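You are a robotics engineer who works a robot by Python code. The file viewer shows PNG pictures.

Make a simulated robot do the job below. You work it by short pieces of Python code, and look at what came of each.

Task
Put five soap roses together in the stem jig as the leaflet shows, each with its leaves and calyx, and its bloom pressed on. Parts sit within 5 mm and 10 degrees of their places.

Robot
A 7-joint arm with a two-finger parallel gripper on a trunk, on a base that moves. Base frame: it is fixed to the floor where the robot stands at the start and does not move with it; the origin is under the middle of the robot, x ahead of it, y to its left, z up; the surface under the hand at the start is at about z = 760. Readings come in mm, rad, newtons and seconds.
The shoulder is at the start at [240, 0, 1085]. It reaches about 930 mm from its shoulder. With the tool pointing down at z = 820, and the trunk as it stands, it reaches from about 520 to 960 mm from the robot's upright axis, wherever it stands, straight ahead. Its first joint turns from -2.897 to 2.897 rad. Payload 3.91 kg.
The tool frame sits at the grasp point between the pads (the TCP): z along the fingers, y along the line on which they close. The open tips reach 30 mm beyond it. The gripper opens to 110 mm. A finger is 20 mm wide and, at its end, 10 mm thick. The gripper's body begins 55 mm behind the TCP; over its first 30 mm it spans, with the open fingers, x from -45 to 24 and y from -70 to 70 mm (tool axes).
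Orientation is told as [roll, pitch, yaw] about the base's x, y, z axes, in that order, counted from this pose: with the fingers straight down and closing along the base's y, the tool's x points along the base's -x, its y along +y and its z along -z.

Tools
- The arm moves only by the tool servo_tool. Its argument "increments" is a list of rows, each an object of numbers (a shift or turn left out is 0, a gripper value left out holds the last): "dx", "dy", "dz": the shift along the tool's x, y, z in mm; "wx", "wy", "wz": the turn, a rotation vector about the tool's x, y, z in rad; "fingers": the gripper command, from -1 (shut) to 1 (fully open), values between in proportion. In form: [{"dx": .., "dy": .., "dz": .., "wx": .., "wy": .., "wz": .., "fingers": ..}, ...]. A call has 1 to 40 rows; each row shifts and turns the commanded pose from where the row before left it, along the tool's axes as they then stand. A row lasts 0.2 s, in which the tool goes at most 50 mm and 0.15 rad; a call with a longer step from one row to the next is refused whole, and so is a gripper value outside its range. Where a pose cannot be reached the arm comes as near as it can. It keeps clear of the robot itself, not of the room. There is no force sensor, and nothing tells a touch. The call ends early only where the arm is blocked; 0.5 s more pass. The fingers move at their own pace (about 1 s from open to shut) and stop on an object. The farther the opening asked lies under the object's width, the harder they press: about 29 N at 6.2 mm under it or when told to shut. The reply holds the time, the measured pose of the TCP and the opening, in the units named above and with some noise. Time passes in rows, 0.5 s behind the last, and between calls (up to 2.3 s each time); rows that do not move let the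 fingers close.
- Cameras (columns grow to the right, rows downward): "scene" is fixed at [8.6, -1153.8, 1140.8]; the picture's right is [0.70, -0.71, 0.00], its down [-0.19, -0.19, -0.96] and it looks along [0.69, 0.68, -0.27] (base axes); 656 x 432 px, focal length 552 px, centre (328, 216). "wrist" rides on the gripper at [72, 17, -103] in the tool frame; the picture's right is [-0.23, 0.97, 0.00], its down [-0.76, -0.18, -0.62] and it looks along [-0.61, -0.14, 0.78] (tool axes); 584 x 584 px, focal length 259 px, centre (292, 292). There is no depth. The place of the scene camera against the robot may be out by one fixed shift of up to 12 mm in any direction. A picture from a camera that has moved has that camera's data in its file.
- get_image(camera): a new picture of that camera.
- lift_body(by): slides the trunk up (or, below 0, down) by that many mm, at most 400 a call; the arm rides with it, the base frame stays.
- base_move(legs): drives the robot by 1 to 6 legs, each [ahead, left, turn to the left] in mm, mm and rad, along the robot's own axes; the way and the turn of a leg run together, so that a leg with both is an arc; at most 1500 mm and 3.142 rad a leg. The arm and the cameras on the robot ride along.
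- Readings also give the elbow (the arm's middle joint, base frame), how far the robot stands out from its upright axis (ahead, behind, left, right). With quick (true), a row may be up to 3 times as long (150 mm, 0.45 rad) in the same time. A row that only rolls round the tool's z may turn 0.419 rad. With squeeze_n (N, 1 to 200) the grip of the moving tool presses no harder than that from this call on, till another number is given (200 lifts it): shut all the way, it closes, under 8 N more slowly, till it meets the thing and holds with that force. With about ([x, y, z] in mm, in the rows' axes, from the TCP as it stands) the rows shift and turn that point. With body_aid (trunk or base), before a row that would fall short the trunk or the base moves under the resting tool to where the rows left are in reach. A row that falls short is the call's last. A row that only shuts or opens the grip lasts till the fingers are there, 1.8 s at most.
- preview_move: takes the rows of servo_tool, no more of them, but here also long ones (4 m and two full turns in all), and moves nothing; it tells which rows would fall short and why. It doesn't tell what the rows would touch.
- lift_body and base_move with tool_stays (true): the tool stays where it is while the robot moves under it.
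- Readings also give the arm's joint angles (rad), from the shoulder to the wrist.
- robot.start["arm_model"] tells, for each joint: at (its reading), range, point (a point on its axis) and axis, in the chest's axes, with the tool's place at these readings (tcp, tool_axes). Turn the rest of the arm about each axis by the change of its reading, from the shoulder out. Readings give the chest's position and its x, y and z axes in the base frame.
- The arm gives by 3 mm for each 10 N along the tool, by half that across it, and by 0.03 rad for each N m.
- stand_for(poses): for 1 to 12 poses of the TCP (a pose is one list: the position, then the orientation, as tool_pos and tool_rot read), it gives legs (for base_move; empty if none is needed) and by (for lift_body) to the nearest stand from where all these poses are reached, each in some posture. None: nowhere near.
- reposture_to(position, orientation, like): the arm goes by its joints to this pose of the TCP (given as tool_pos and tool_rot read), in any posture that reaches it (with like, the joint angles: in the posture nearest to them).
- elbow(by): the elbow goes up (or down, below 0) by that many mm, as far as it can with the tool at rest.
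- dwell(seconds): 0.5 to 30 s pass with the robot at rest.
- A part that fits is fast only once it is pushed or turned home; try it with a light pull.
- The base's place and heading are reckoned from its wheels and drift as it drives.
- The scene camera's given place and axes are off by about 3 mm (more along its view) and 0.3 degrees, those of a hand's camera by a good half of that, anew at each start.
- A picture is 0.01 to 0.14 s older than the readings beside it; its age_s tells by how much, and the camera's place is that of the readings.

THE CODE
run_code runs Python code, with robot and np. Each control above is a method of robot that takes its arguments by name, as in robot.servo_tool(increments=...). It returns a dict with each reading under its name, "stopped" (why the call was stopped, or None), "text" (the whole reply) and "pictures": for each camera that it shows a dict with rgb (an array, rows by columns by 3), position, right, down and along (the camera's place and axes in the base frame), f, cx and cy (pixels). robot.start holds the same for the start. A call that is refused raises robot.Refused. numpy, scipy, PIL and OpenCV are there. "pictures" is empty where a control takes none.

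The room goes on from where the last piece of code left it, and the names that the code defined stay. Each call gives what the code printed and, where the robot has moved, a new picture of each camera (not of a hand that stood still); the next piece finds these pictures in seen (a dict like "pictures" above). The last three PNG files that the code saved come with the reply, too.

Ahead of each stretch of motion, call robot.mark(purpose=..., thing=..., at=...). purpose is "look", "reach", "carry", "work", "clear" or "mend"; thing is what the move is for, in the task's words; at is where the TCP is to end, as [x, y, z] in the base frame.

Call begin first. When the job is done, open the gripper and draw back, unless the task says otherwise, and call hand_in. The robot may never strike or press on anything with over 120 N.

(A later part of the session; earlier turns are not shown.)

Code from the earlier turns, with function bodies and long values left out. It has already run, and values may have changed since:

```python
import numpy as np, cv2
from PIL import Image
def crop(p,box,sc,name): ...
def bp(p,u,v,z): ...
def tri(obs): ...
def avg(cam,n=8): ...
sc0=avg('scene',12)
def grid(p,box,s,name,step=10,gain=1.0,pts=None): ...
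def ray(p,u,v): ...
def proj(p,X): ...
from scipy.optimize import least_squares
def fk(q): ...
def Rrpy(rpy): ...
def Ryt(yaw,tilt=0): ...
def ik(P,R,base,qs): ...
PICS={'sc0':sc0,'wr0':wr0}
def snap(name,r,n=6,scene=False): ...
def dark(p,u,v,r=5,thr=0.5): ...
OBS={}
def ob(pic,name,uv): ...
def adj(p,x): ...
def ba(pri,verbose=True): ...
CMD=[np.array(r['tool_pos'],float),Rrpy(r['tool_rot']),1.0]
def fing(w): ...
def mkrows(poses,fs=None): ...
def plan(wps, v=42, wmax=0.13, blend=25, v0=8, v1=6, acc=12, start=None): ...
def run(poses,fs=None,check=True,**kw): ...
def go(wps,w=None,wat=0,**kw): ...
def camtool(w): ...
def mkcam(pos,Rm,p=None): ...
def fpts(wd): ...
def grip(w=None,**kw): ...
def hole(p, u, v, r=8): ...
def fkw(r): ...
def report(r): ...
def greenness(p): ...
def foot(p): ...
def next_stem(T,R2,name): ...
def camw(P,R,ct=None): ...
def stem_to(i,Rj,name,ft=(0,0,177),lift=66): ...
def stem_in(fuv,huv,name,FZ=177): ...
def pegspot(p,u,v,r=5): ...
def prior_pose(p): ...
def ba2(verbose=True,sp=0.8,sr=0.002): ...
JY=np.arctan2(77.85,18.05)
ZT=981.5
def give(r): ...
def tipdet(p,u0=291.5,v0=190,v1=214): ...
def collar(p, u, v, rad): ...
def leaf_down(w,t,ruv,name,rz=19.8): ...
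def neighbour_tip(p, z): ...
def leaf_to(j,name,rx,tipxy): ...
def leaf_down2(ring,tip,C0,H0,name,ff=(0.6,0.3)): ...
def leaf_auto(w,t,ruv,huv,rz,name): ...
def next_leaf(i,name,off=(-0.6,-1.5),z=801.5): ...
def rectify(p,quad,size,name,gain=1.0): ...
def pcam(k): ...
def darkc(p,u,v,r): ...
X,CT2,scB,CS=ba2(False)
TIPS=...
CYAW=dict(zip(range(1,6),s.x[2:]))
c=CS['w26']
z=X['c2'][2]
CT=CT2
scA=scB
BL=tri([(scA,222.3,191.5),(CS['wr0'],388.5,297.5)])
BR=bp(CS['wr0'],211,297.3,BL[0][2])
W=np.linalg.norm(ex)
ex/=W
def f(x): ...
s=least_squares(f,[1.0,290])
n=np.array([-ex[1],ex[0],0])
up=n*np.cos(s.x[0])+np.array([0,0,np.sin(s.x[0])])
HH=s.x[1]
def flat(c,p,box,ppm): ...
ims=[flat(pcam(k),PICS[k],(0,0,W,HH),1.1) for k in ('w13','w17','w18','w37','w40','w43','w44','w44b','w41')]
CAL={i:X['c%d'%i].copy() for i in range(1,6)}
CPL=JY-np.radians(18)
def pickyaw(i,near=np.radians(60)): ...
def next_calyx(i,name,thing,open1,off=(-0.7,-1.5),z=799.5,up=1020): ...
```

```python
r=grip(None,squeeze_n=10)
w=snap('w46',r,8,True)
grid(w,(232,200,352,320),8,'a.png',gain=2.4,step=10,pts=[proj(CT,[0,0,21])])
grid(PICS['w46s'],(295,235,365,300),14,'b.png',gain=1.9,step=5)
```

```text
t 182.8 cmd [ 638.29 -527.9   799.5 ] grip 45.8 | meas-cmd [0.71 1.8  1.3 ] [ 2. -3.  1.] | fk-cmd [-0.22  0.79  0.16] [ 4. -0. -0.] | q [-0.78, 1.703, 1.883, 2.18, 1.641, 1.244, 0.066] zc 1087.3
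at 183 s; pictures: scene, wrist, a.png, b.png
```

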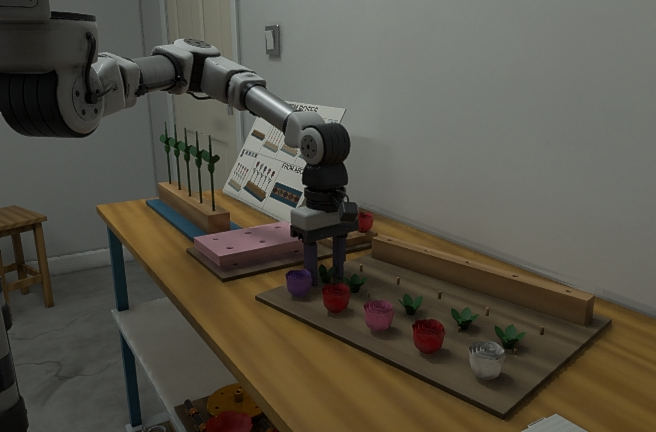

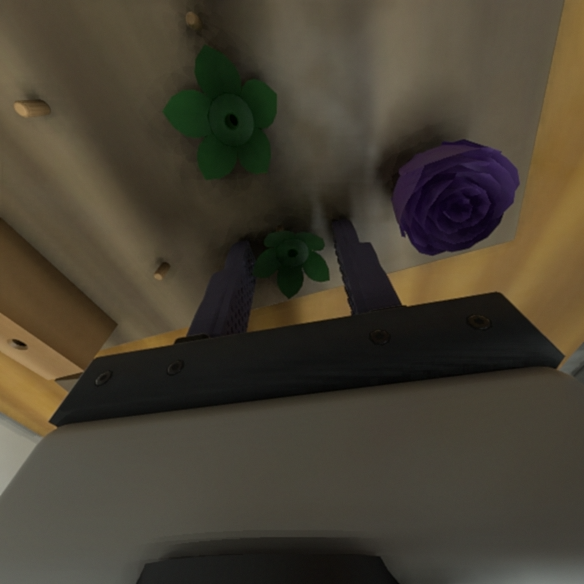

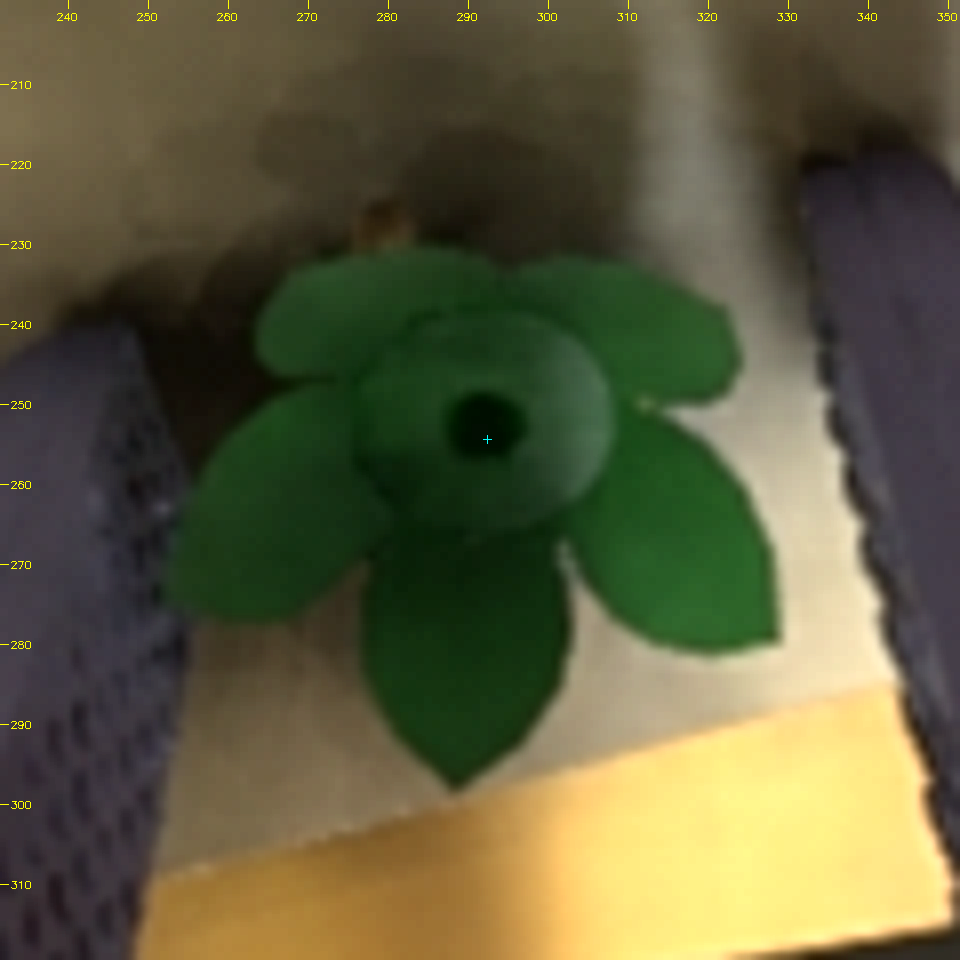

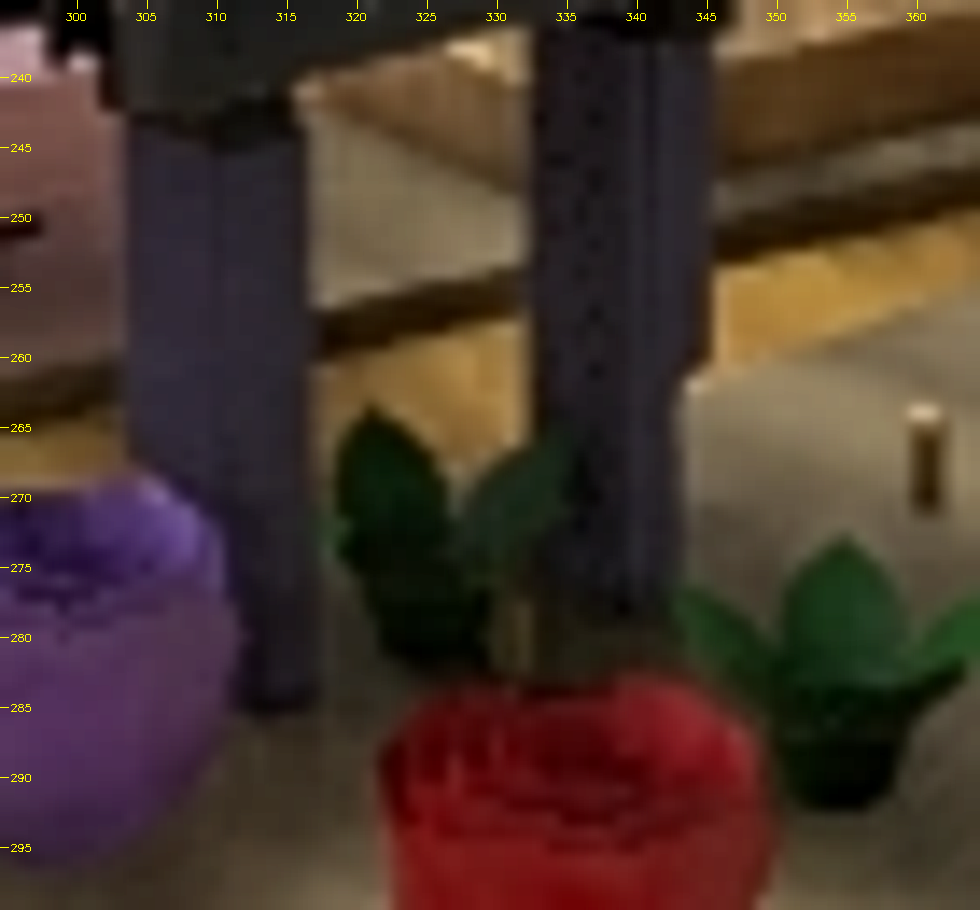

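```python
AX={5:(737.6,159.2),4:(719.4,80.2),3:(701.1,2.4),2:(684.3,-76.0),1:(664.7,-153.6)}
def calyx_to(j,name,cx=(0.8,0.1)):
    P0=CMD[0].copy(); R0_=CMD[1]; Rj=Ryt(CPL)
    T=np.array([AX[j][0],AX[j][1],ZT+62])-Rj@[cx[0],cx[1],0]
    robot.mark(purpose='carry',thing='calyx',at=[float(T[0]),float(T[1]),992])
    r=go([(P0+[0,0,30],R0_,12),(P0+[0,20,80],R0_),([660,-215,1050],Rj),(T+[-9 if j>1 else -2,-36 if j>1 else -25,7],Rj),(T,Rj)],blend=20)
    w=snap(name,r,10,True)
    grid(w,(242,160,342,310),8,'a.png',gain=1.5,step=10)
    grid(w,(272,205,312,270),16,'b.png',gain=2.0,step=5)
    return w
w=calyx_to(5,'w47')
grid(PICS['w47s'],(145,85,195,160),12,'c.png',gain=1.8,step=5)
```

```text
t 188.1 cmd [ 738.1   159.83 1043.5 ] grip 45.9 | meas-cmd [1.3  2.27 0.7 ] [-3.  1.  2.] | fk-cmd [ 1.76  0.87 -1.1 ] [-3. -1. -2.] | q [-1.485, 1.796, 1.489, 0.782, 1.464, 1.787, 2.566] zc 1083.4
at 188 s; pictures: scene, wrist, a.png, b.png, c.png
```

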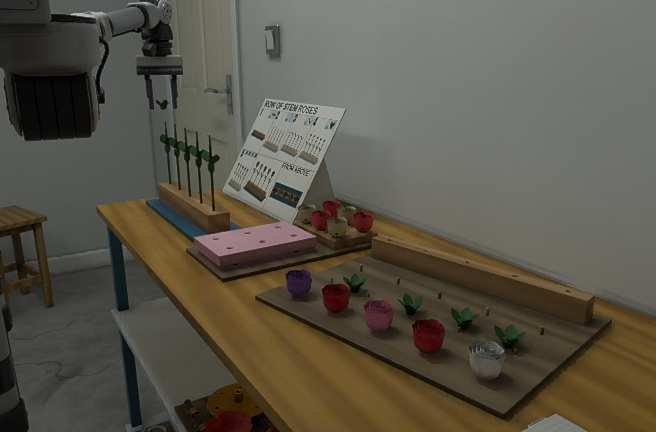

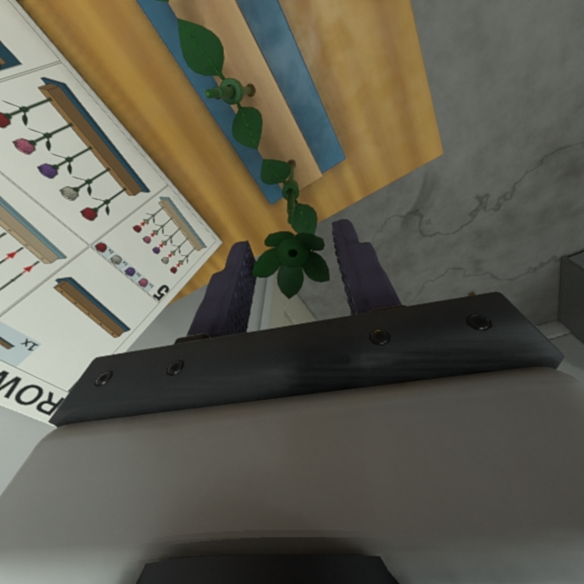

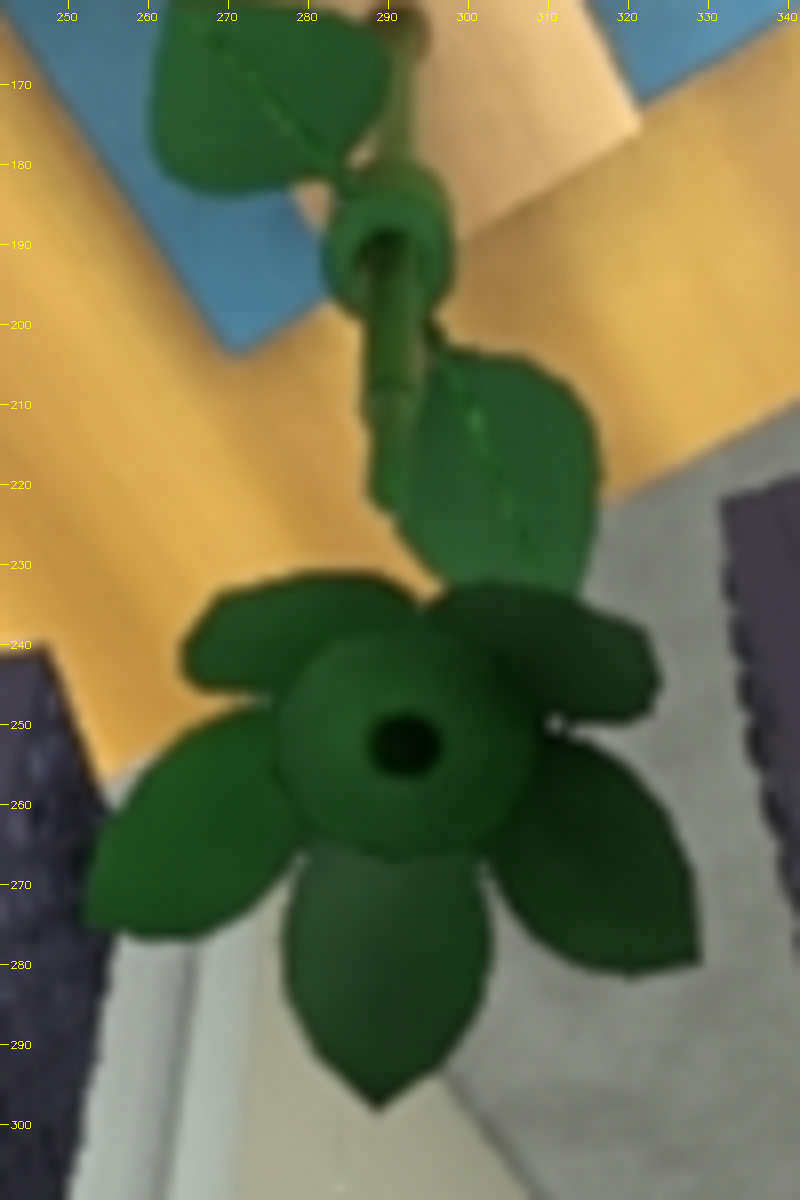

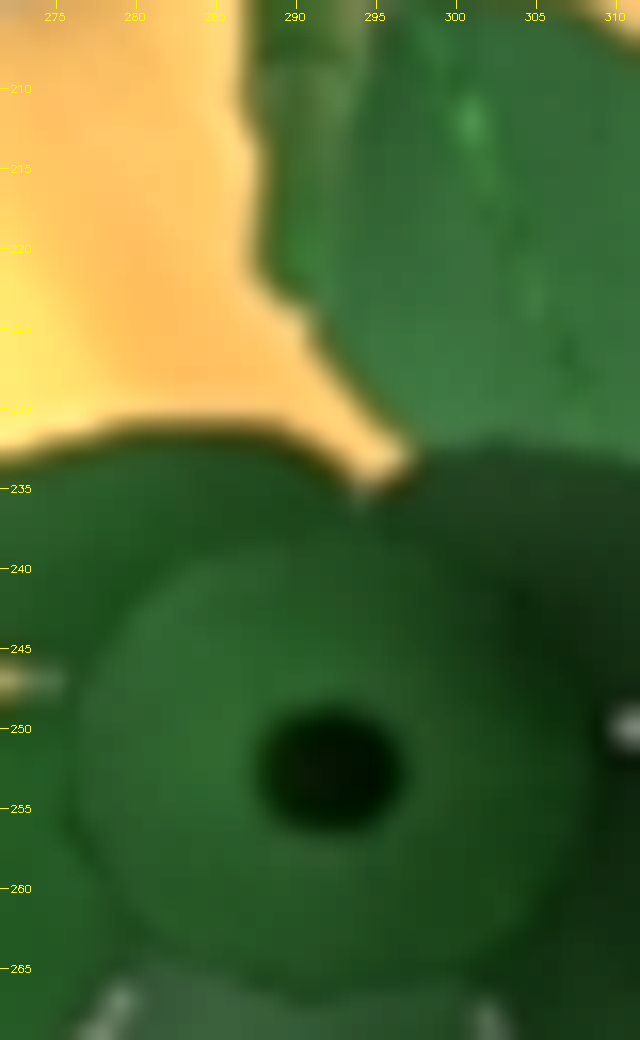

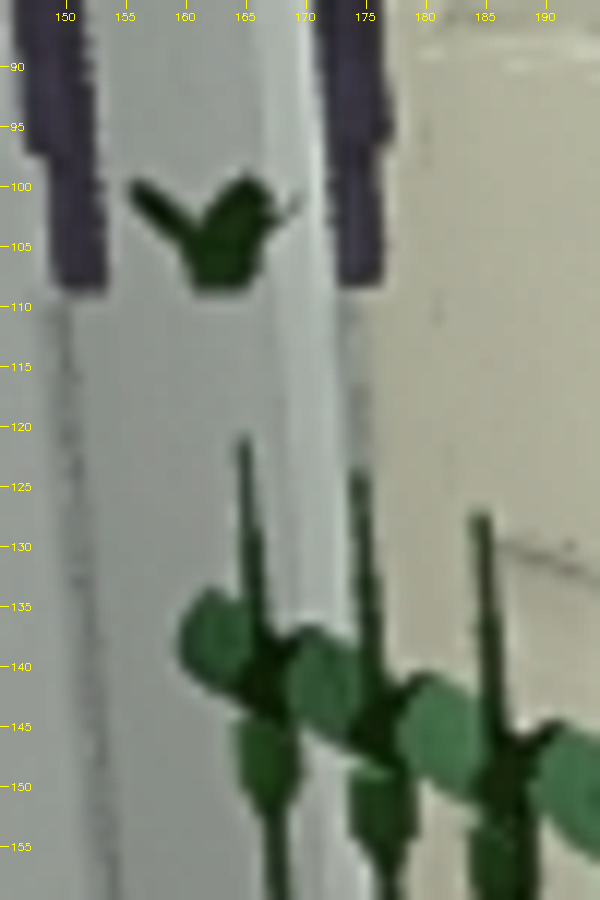

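```python
z=CMD[0][2]
bore=bp(CT,292.2,252.6,21.7); tip=bp(CT,290.1,221.0,z-ZT+1); sh=bp(CT,290.4,210.4,z-959.5); rg=bp(CT,290,191.8,z-918.6)
print(bore,tip,sh,rg)
d=tip-bore; d[2]=0
T=CMD[0]+CMD[1]@d; T[2]=1016
r=go([(T+[0,0,10],CMD[1],10),(T,CMD[1],8)],blend=4,v1=4)
w=snap('w48',r,10,True)
want=[a-d for a in (sh,rg)]
grid(w,(262,180,322,270),13,'a.png',gain=1.5,step=5,pts=[proj(CT,[want[0][0],want[0][1],1016-959.5]),proj(CT,[want[1][0],want[1][1],1016-918.6])])
grid(PICS['w48s'],(145,100,185,140),20,'b.png',gain=1.8,step=5)
```

```text
[ 0.71  0.06 21.7 ] [ 1.56 -1.13 63.  ] [ 0.76 -1.19 84.  ] [  1.47  -1.53 124.9 ]
t 189.1 cmd [ 738.68  158.5  1016.  ] grip 45.9 | meas-cmd [1.72 2.3  0.2 ] [-1.  2.  2.] | fk-cmd [ 1.58  1.25 -0.68] [-2. -1.  2.] | q [-1.51, 1.759, 1.499, 0.841, 1.475, 1.749, 2.534] zc 1083.4
at 189 s; pictures: scene, wrist, a.png, b.png
```

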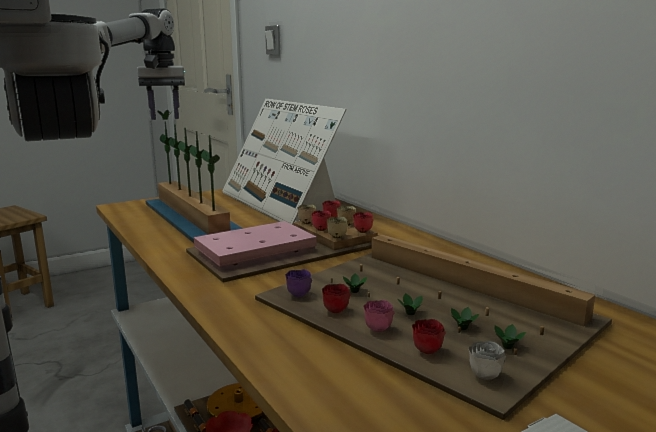

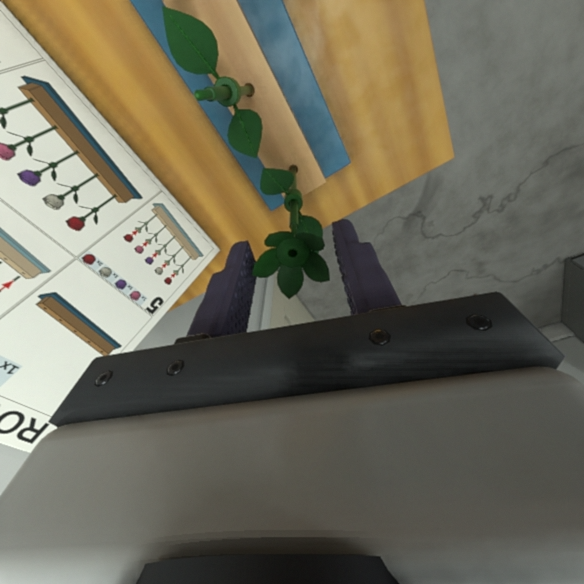

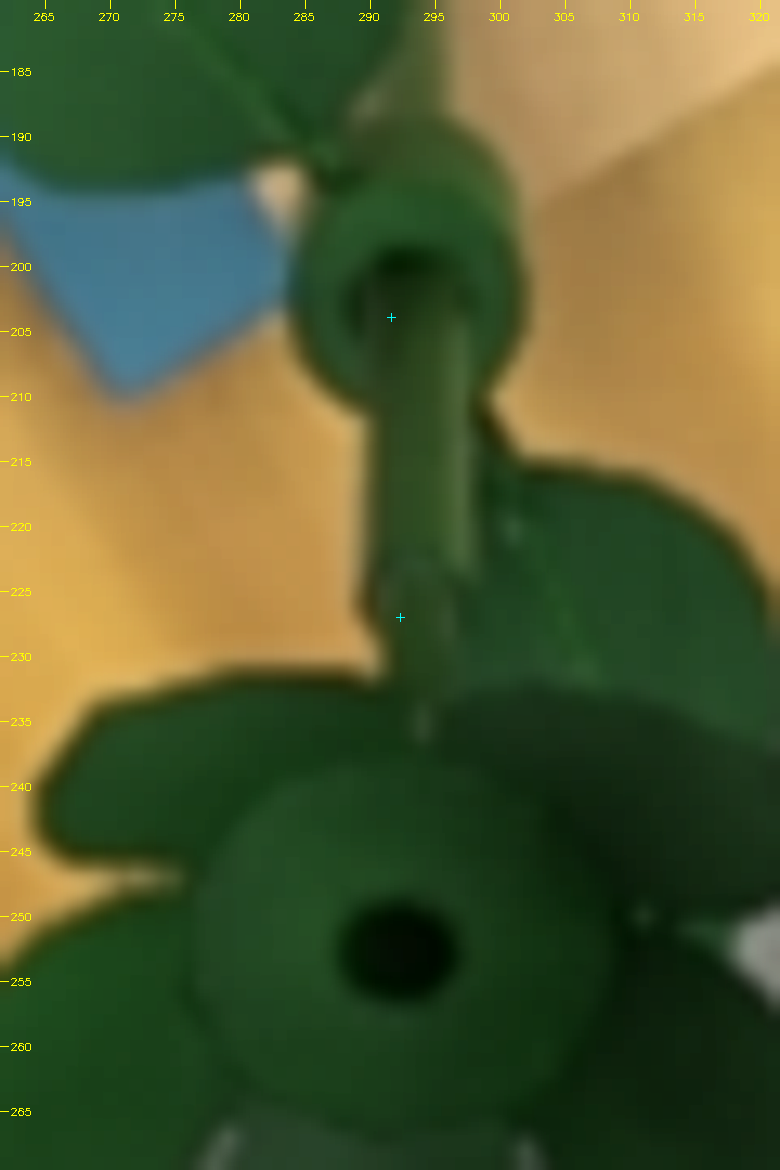

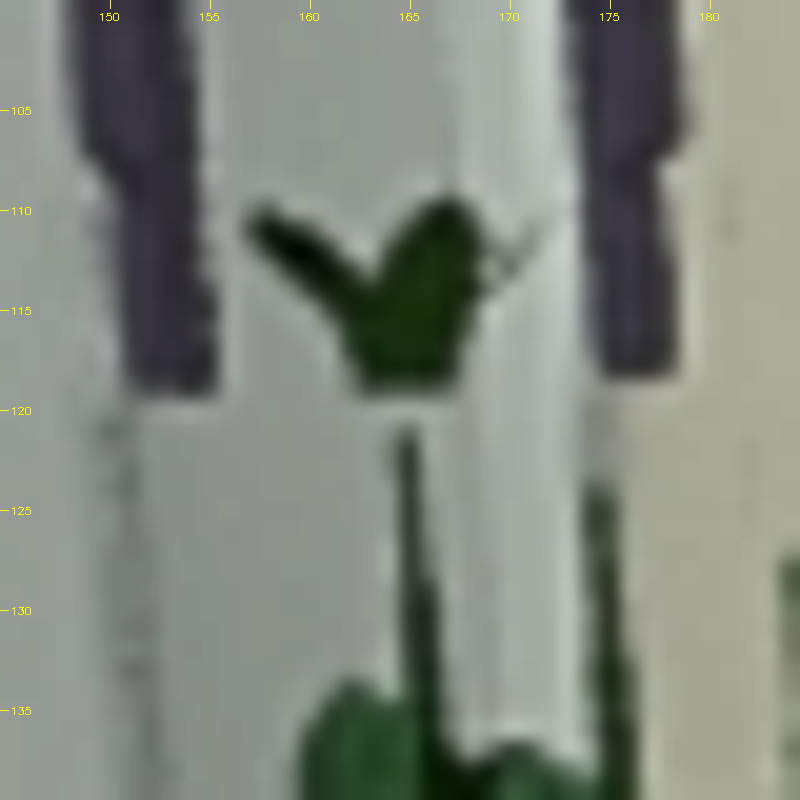

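```python
def ortho(p,c,zt,half,step=0.25):
    a=np.arange(-half,half+1e-6,step); gx,gy=np.meshgrid(a,a,indexing='ij'); P=np.stack([c[0]+gx,c[1]+gy,np.full_like(gx,zt)],-1)
    uv=proj(CT,P.reshape(-1,3)).reshape(len(a),len(a),2).astype(np.float32)
    return cv2.remap(p['f32'].astype(np.float32),uv[...,0],uv[...,1],cv2.INTER_CUBIC)
def drift(p1,c1,z1,p2,c2,z2,half=9,rng=3):
    A_=ortho(p1,c1,z1,half); B_=ortho(p2,c2,z2,half+rng)
    m=cv2.matchTemplate(B_,A_,cv2.TM_CCOEFF_NORMED); i,j=np.unravel_index(np.argmax(m),m.shape)
    return np.array([i*0.25-rng,j*0.25-rng,0]),float(m.max())
e,q=drift(PICS['w47'],rg,1043.5-918.6,w,rg-d,1016-918.6); print(e,q)
e2,q2=drift(PICS['w47'],sh,1043.5-959.5,w,sh-d,1016-959.5,half=4); print(e2,q2)
e=np.array([0.7,0.8,0])
T=CMD[0]+CMD[1]@e; g0=give(r); R=CMD[1]
robot.mark(purpose='work',thing='calyx',at=[float(T[0]),float(T[1]),992])
r=go([(T+[0,0,-1.5],R,2),(T+[0,0,-9],R,3)],blend=0.5,v0=2,v1=3)
print('give',give(r)-g0)
w=snap('w49',r,8,True)
grid(w,(242,190,342,310),8,'a.png',gain=2,step=10)
grid(PICS['w49s'],(145,100,185,140),20,'b.png',gain=1.8,step=5)
```

```text
[1.   1.25 0.  ] 0.9570017457008362
[1.5 1.  0. ] 0.9657508134841919
t 190.2 cmd [ 737.63  158.31 1007.  ] grip 45.9 | meas-cmd [ 0.37  2.09 -0.4 ] [-2.  0.  2.] | fk-cmd [ 1.15  1.27 -0.72] [-2.  0. -1.] | q [-1.522, 1.747, 1.503, 0.864, 1.478, 1.737, 2.527] zc 1083.4 
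give -0.04278688961039734
at 190 s; pictures: scene, wrist, a.png, b.png
```

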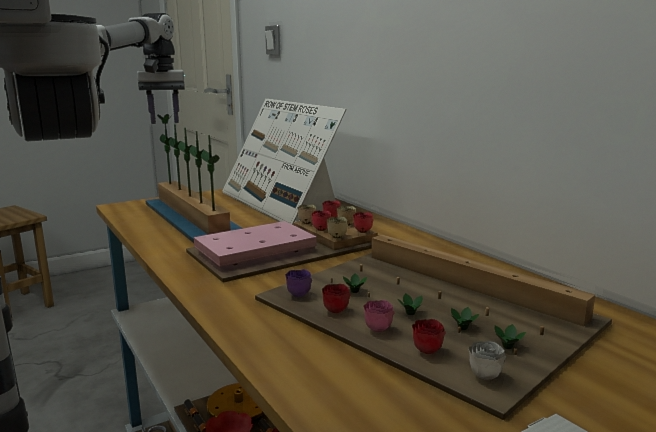

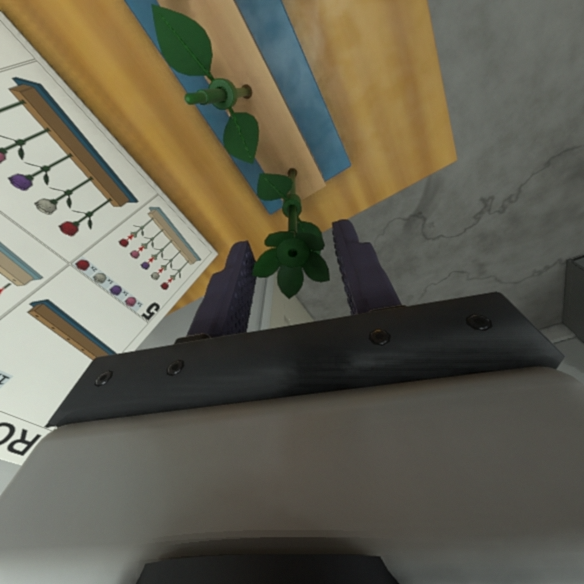

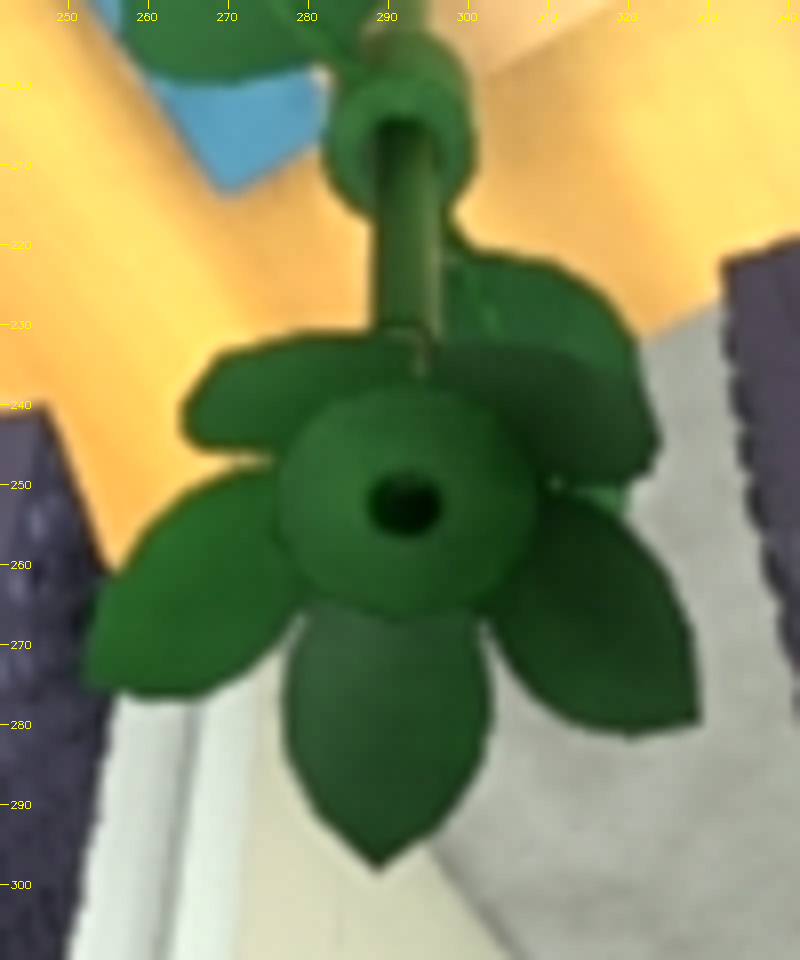

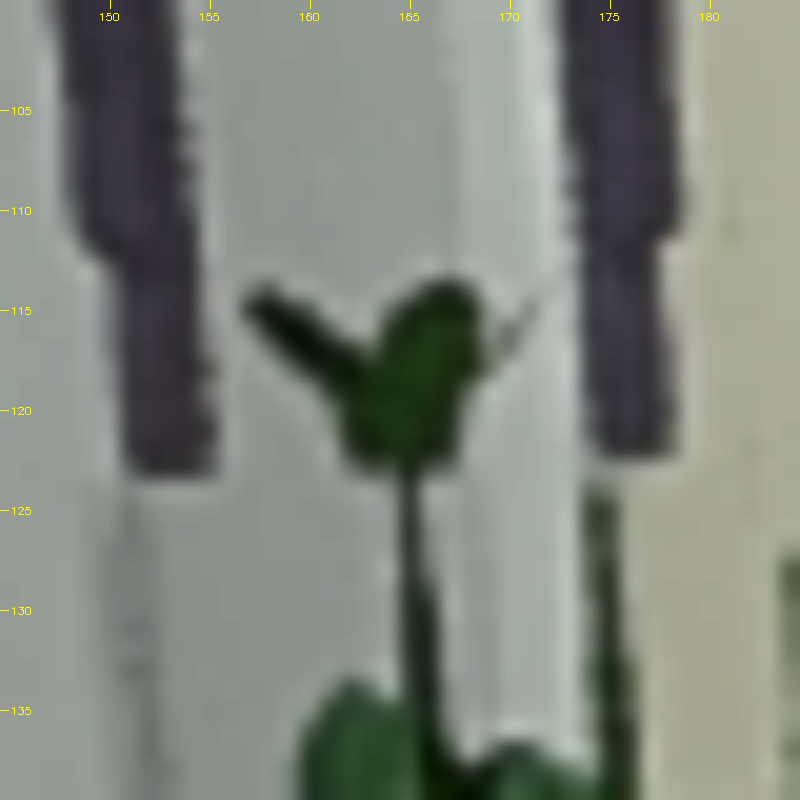

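```python
r=go([(CMD[0]*[1,1,0]+[0,0,989],R)],v=4,v0=3,v1=2)
print('give',give(r)-g0)
w=snap('w50',r,8,True)
grid(w,(242,190,342,310),8,'a.png',gain=2,step=10)
grid(PICS['w50s'],(145,105,185,145),20,'b.png',gain=1.8,step=5)
```

```text
t 191.7 cmd [737.63 158.31 989.  ] grip 45.9 | meas-cmd [2.47 1.89 2.3 ] [ 1. -2.  1.] | fk-cmd [1.76 0.55 1.61] [ 1. -2. -0.] | q [-1.534, 1.726, 1.511, 0.894, 1.487, 1.712, 2.512] zc 1083.5 
give 2.2873011881235925
at 192 s; pictures: scene, wrist, a.png, b.png
```

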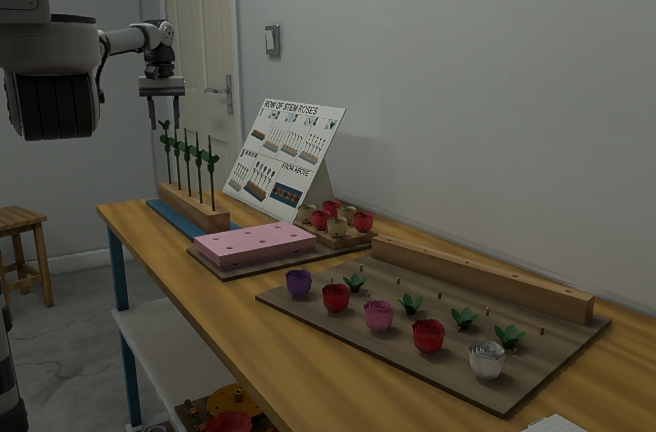

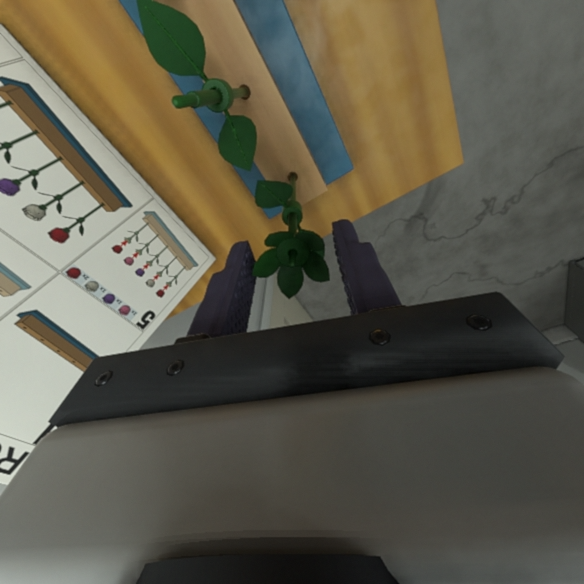

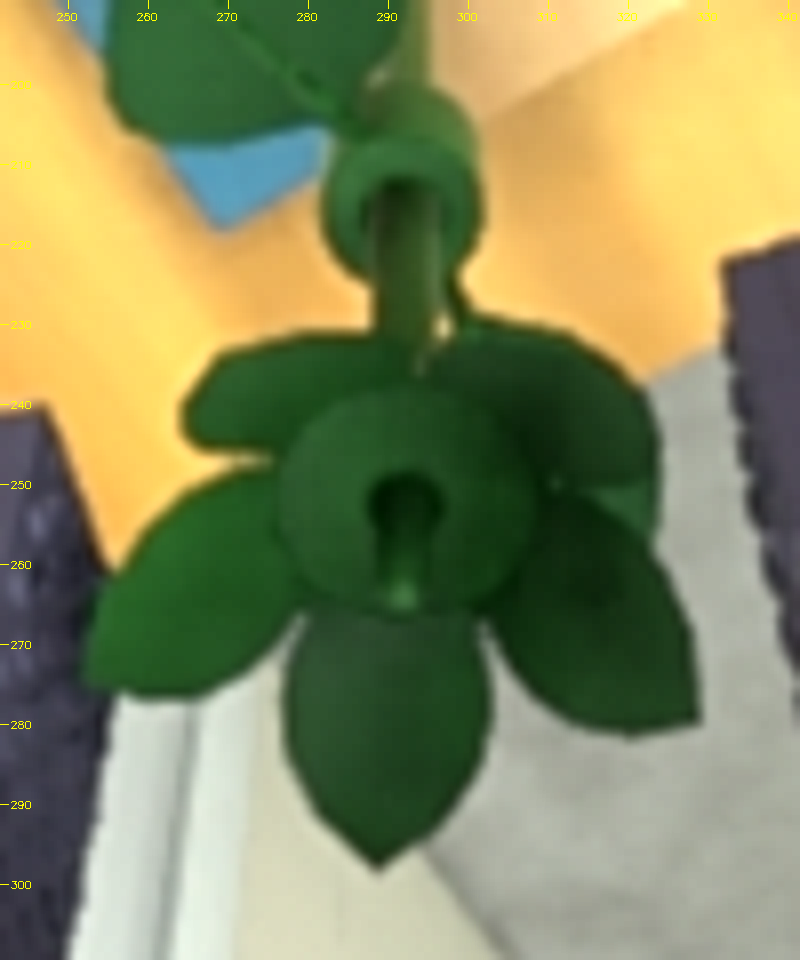

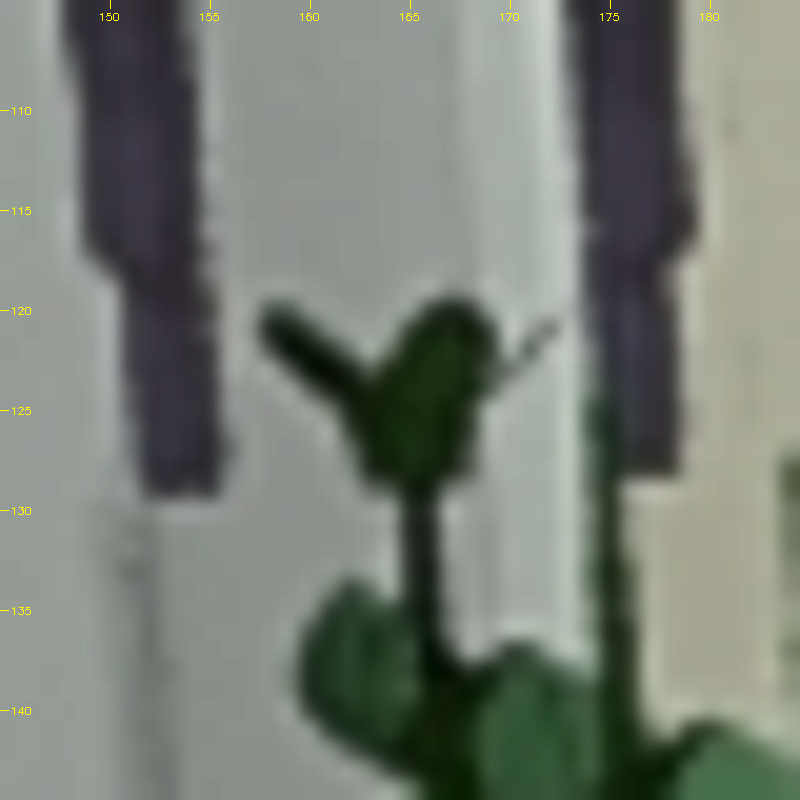

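```python
w=next_calyx(2,'w51','calyx',58,up=1022)
```

```text
t 192.2 cmd [737.63 158.31 989.  ] grip 58.0 | meas-cmd [2.07 2.59 0.6 ] [ 2. -1.  1.] | fk-cmd [ 1.43 -0.08 -0.7 ] [ 1. -3. -0.] | q [-1.538, 1.723, 1.511, 0.902, 1.487, 1.709, 2.508] zc 1083.2 
t 198.7 cmd [ 640.37 -593.13  799.5 ] grip 60.5 | meas-cmd [ 0.43  2.63 -0.2 ] [-2. -2.  0.] | fk-cmd [ 0.75  2.06 -0.05] [-2. -3.  0.] | q [-0.59, 1.731, 1.888, 2.066, 1.58, 1.215, 0.424] zc 1082.9
at 199 s; pictures: scene, wrist, a.png, b.png, c.png
```

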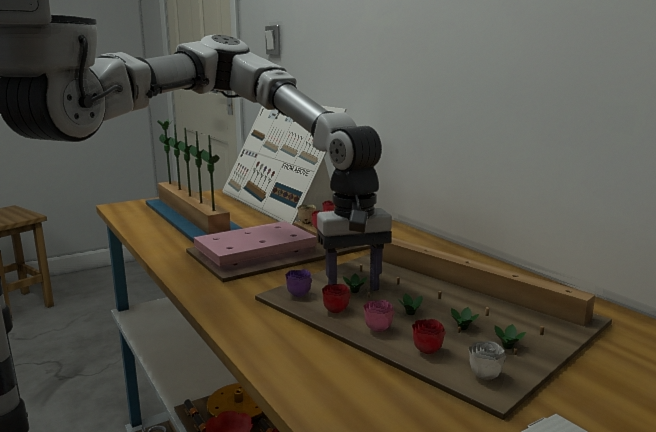

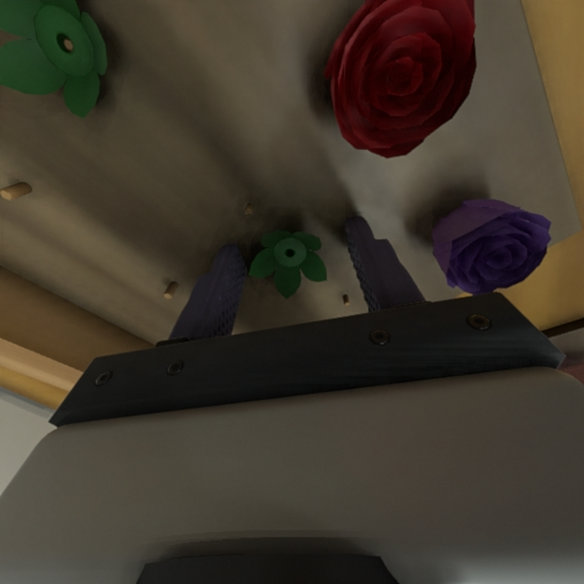

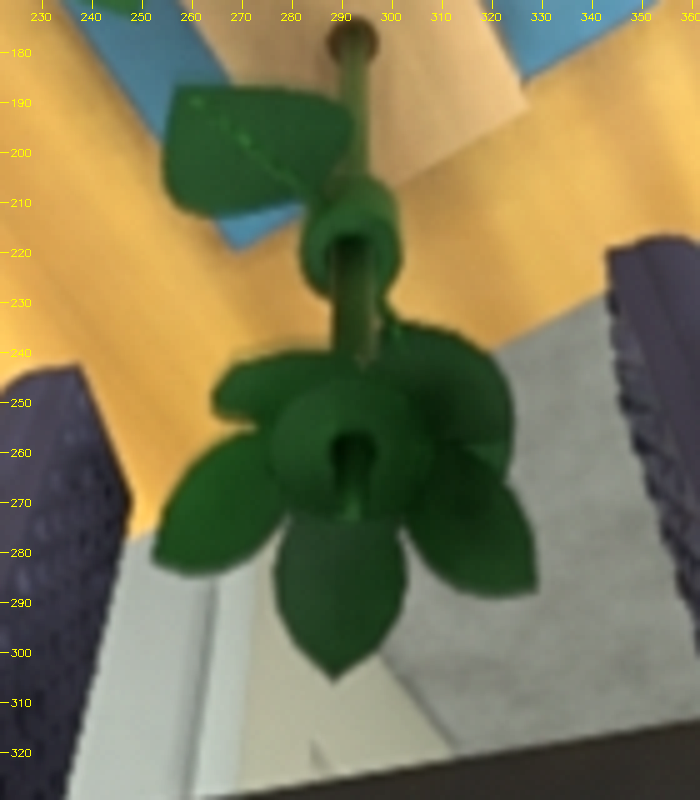

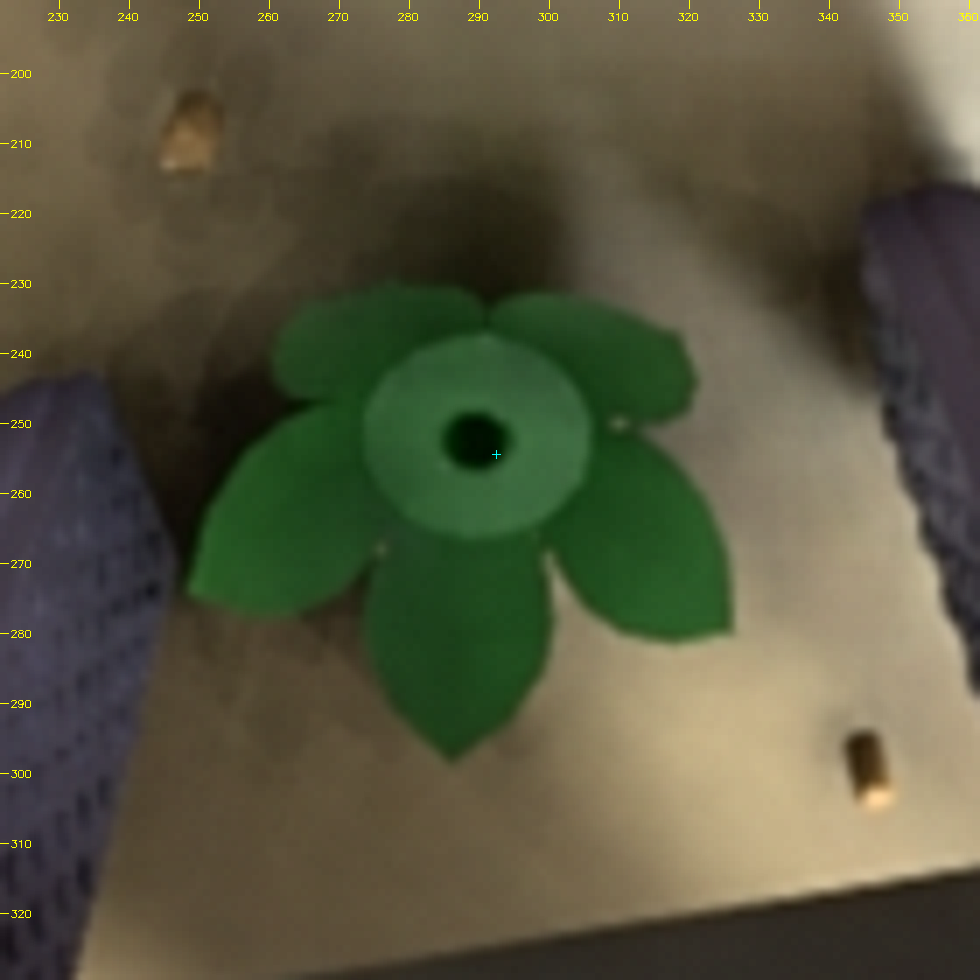

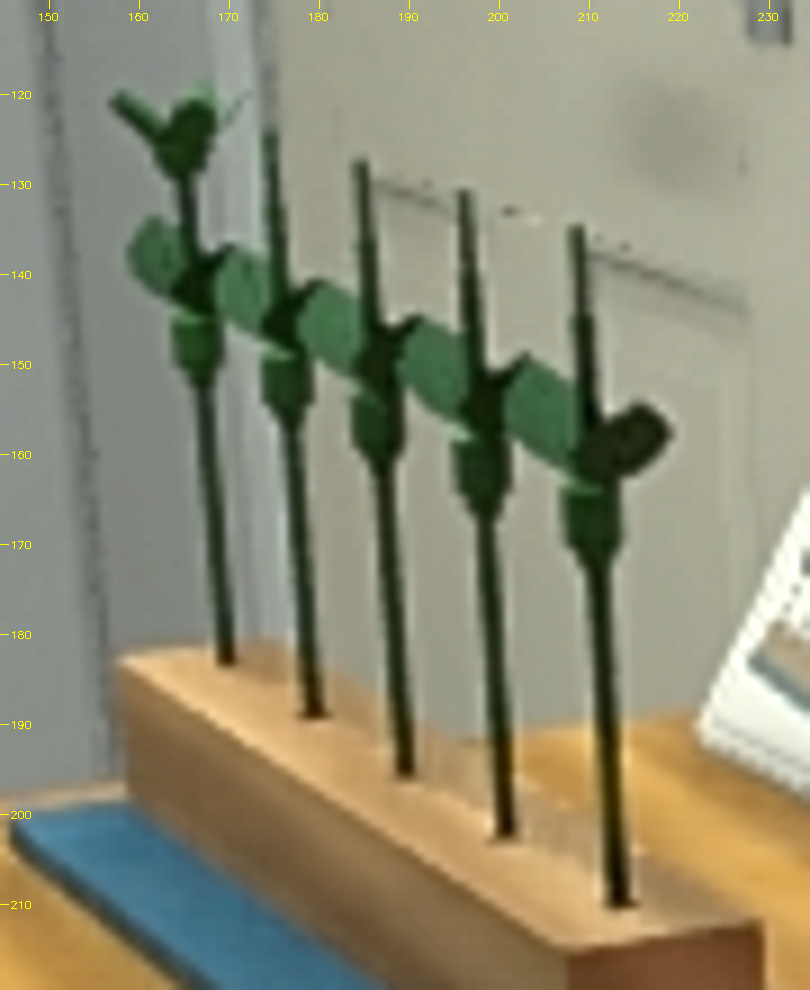

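```python
r=grip(None,squeeze_n=10)
assert 42<r['grip_width']<48
w=calyx_to(4,'w52')
```

```text
t 200.1 cmd [ 640.37 -593.13  799.5 ] grip 46.2 | meas-cmd [ 0.43  2.63 -0.1 ] [-2. -2.  0.] | fk-cmd [ 0.75  2.06 -0.05] [-2. -3.  0.] | q [-0.59, 1.731, 1.888, 2.066, 1.58, 1.215, 0.424] zc 1082.9 
t 205.1 cmd [ 719.9    80.83 1043.5 ] grip 46.0 | meas-cmd [1.1  2.77 0.7 ] [-4. -1.  4.] | fk-cmd [1.33 2.07 0.04] [-6. -1.  5.] | q [-1.665, 1.787, 1.421, 1.251, 1.403, 1.778, 2.257] zc 1086.5
at 205 s; pictures: scene, wrist, a.png, b.png
```

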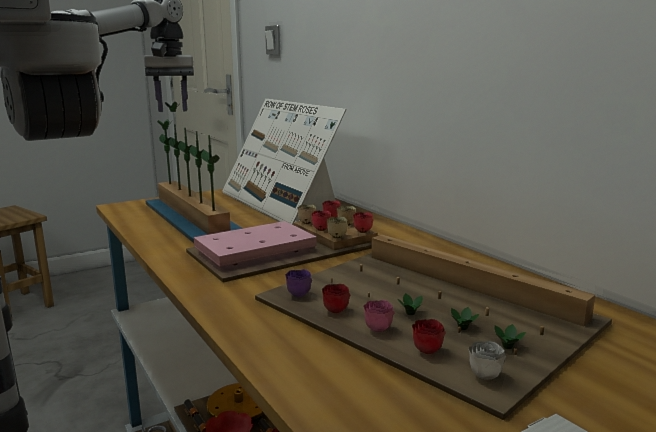

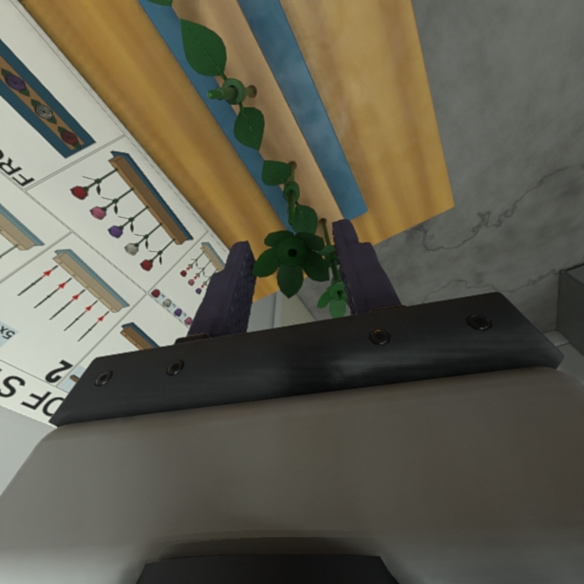

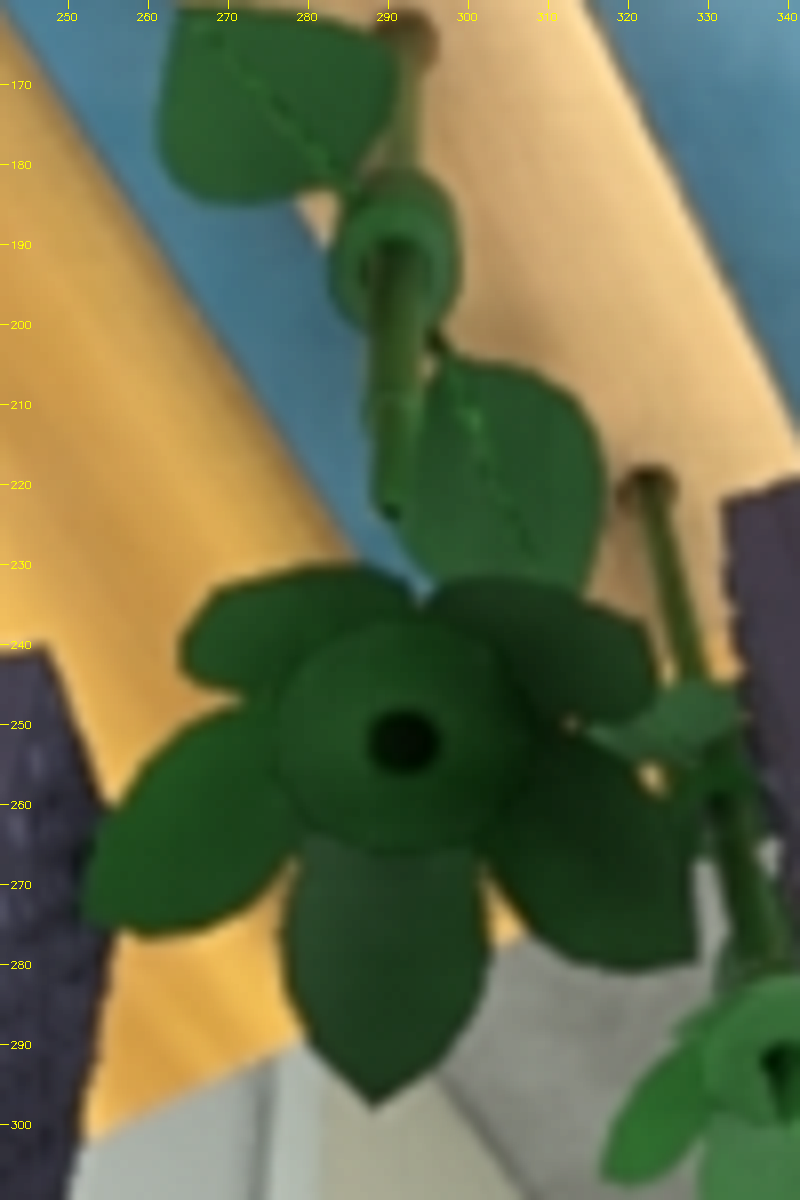

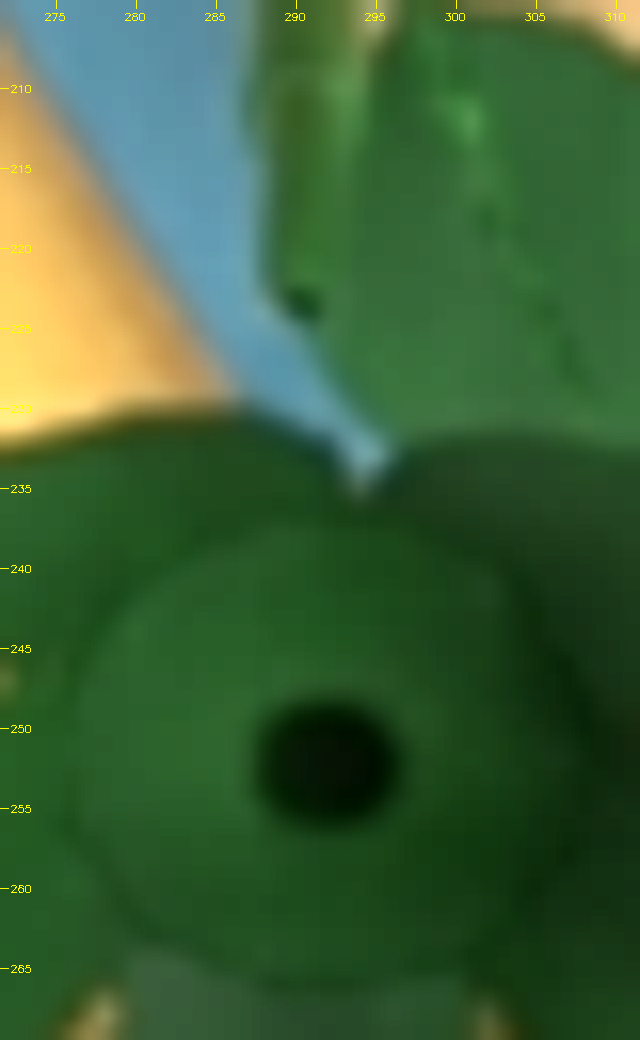

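```python
def calyx_down(w,buv,tuv,ruv,name,rz=21.3):
    P,R=CMD[0].copy(),CMD[1]; z=P[2]+0.3
    bore=bp(CT,*buv,rz); tip=bp(CT,*tuv,z-ZT+1); rg=bp(CT,*ruv,z-918.6); d=tip-bore; d[2]=0; d[0]-=0.2; print('bore',bore,'tip',tip,'ring',rg,'shift',d)
    T=P+R@d; T[2]=1016
    r=go([(T+[0,0,10],R,10),(T,R,8)],blend=4,v1=4)
    w2=snap(name,r,8,True); e,q=drift(w,rg,z-918.6,w2,rg-d,1016.3-918.6); print('left',e,q)
    grid(w2,(262,180,322,270),7,'a.png',gain=1.5,step=5)
    if q<0.8 or np.abs(e).max()>2.6: raise RuntimeError('check')
    T=CMD[0]+R@(0.85*e); g0=give(r)
    robot.mark(purpose='work',thing='calyx',at=[float(T[0]),float(T[1]),991])
    r=go([(T+[0,0,-1.5],R,2),(T+[0,0,-8],R,3)],blend=0.5,v0=2,v1=3)
    w3=snap(name+'b',r,4,True); b0=dark(w2,*buv,r=6); b1=dark(w3,*buv,r=6); print('give',give(r)-g0,'bore moved',np.subtract(b1,b0))
    if give(r)-g0>1.8 or np.abs(np.subtract(b1,b0)).max()>1.5:
        grid(w3,(242,190,342,310),8,'b.png',gain=2,step=10); raise RuntimeError('blocked at the tip')
    r=go([([T[0],T[1],989],R)],v=5,v0=3,v1=2)
    print('give',give(r)-g0)
    w4=snap(name+'c',r,6,True); grid(w4,(242,190,342,310),7,'b.png',gain=2,step=10)
    grid(PICS[name+'cs'],(145,105,235,175),9,'c.png',gain=1.8)
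calyx_down(w,(292,252.2),(290.7,222.0),(291,192.7),'w53',rz=21.0)
```

```text
bore [ 1.37  0.1  21.  ] tip [ 0.64 -0.93 63.3 ] ring [  0.44  -0.89 125.2 ] shift [-0.93 -1.02  0.  ]
t 206.3 cmd [ 721.25   81.1  1016.  ] grip 46.0 | meas-cmd [2.45 2.1  0.7 ] [-3. -1. -4.] | fk-cmd [1.38 1.08 1.25] [-3. -1. -4.] | q [-1.674, 1.752, 1.443, 1.285, 1.428, 1.742, 2.251] zc 1086.5 
left [0.5 0.5 0. ] 0.9701789617538452
t 207.1 cmd [ 720.67   80.95 1008.  ] grip 46.0 | meas-cmd [ 2.33  2.55 -0.8 ] [-3. -2. -4.] | fk-cmd [2.27 1.55 1.59] [-2. -3. -3.] | q [-1.677, 1.742, 1.45, 1.293, 1.435, 1.73, 2.248] zc 1086.5 
give 0.33870489616583654 bore moved [0.04 0.1 ]
t 208.4 cmd [720.67  80.95 989.  ] grip 46.0 | meas-cmd [2.33 0.15 3.6 ] [-2. -3. -5.] | fk-cmd [2.15 0.65 4.1 ] [-2. -3. -3.] | q [-1.684, 1.721, 1.466, 1.314, 1.449, 1.707, 2.239] zc 1086.7 
give 2.8516580661349735
at 208 s; pictures: scene, wrist, a.png, b.png, c.png
```

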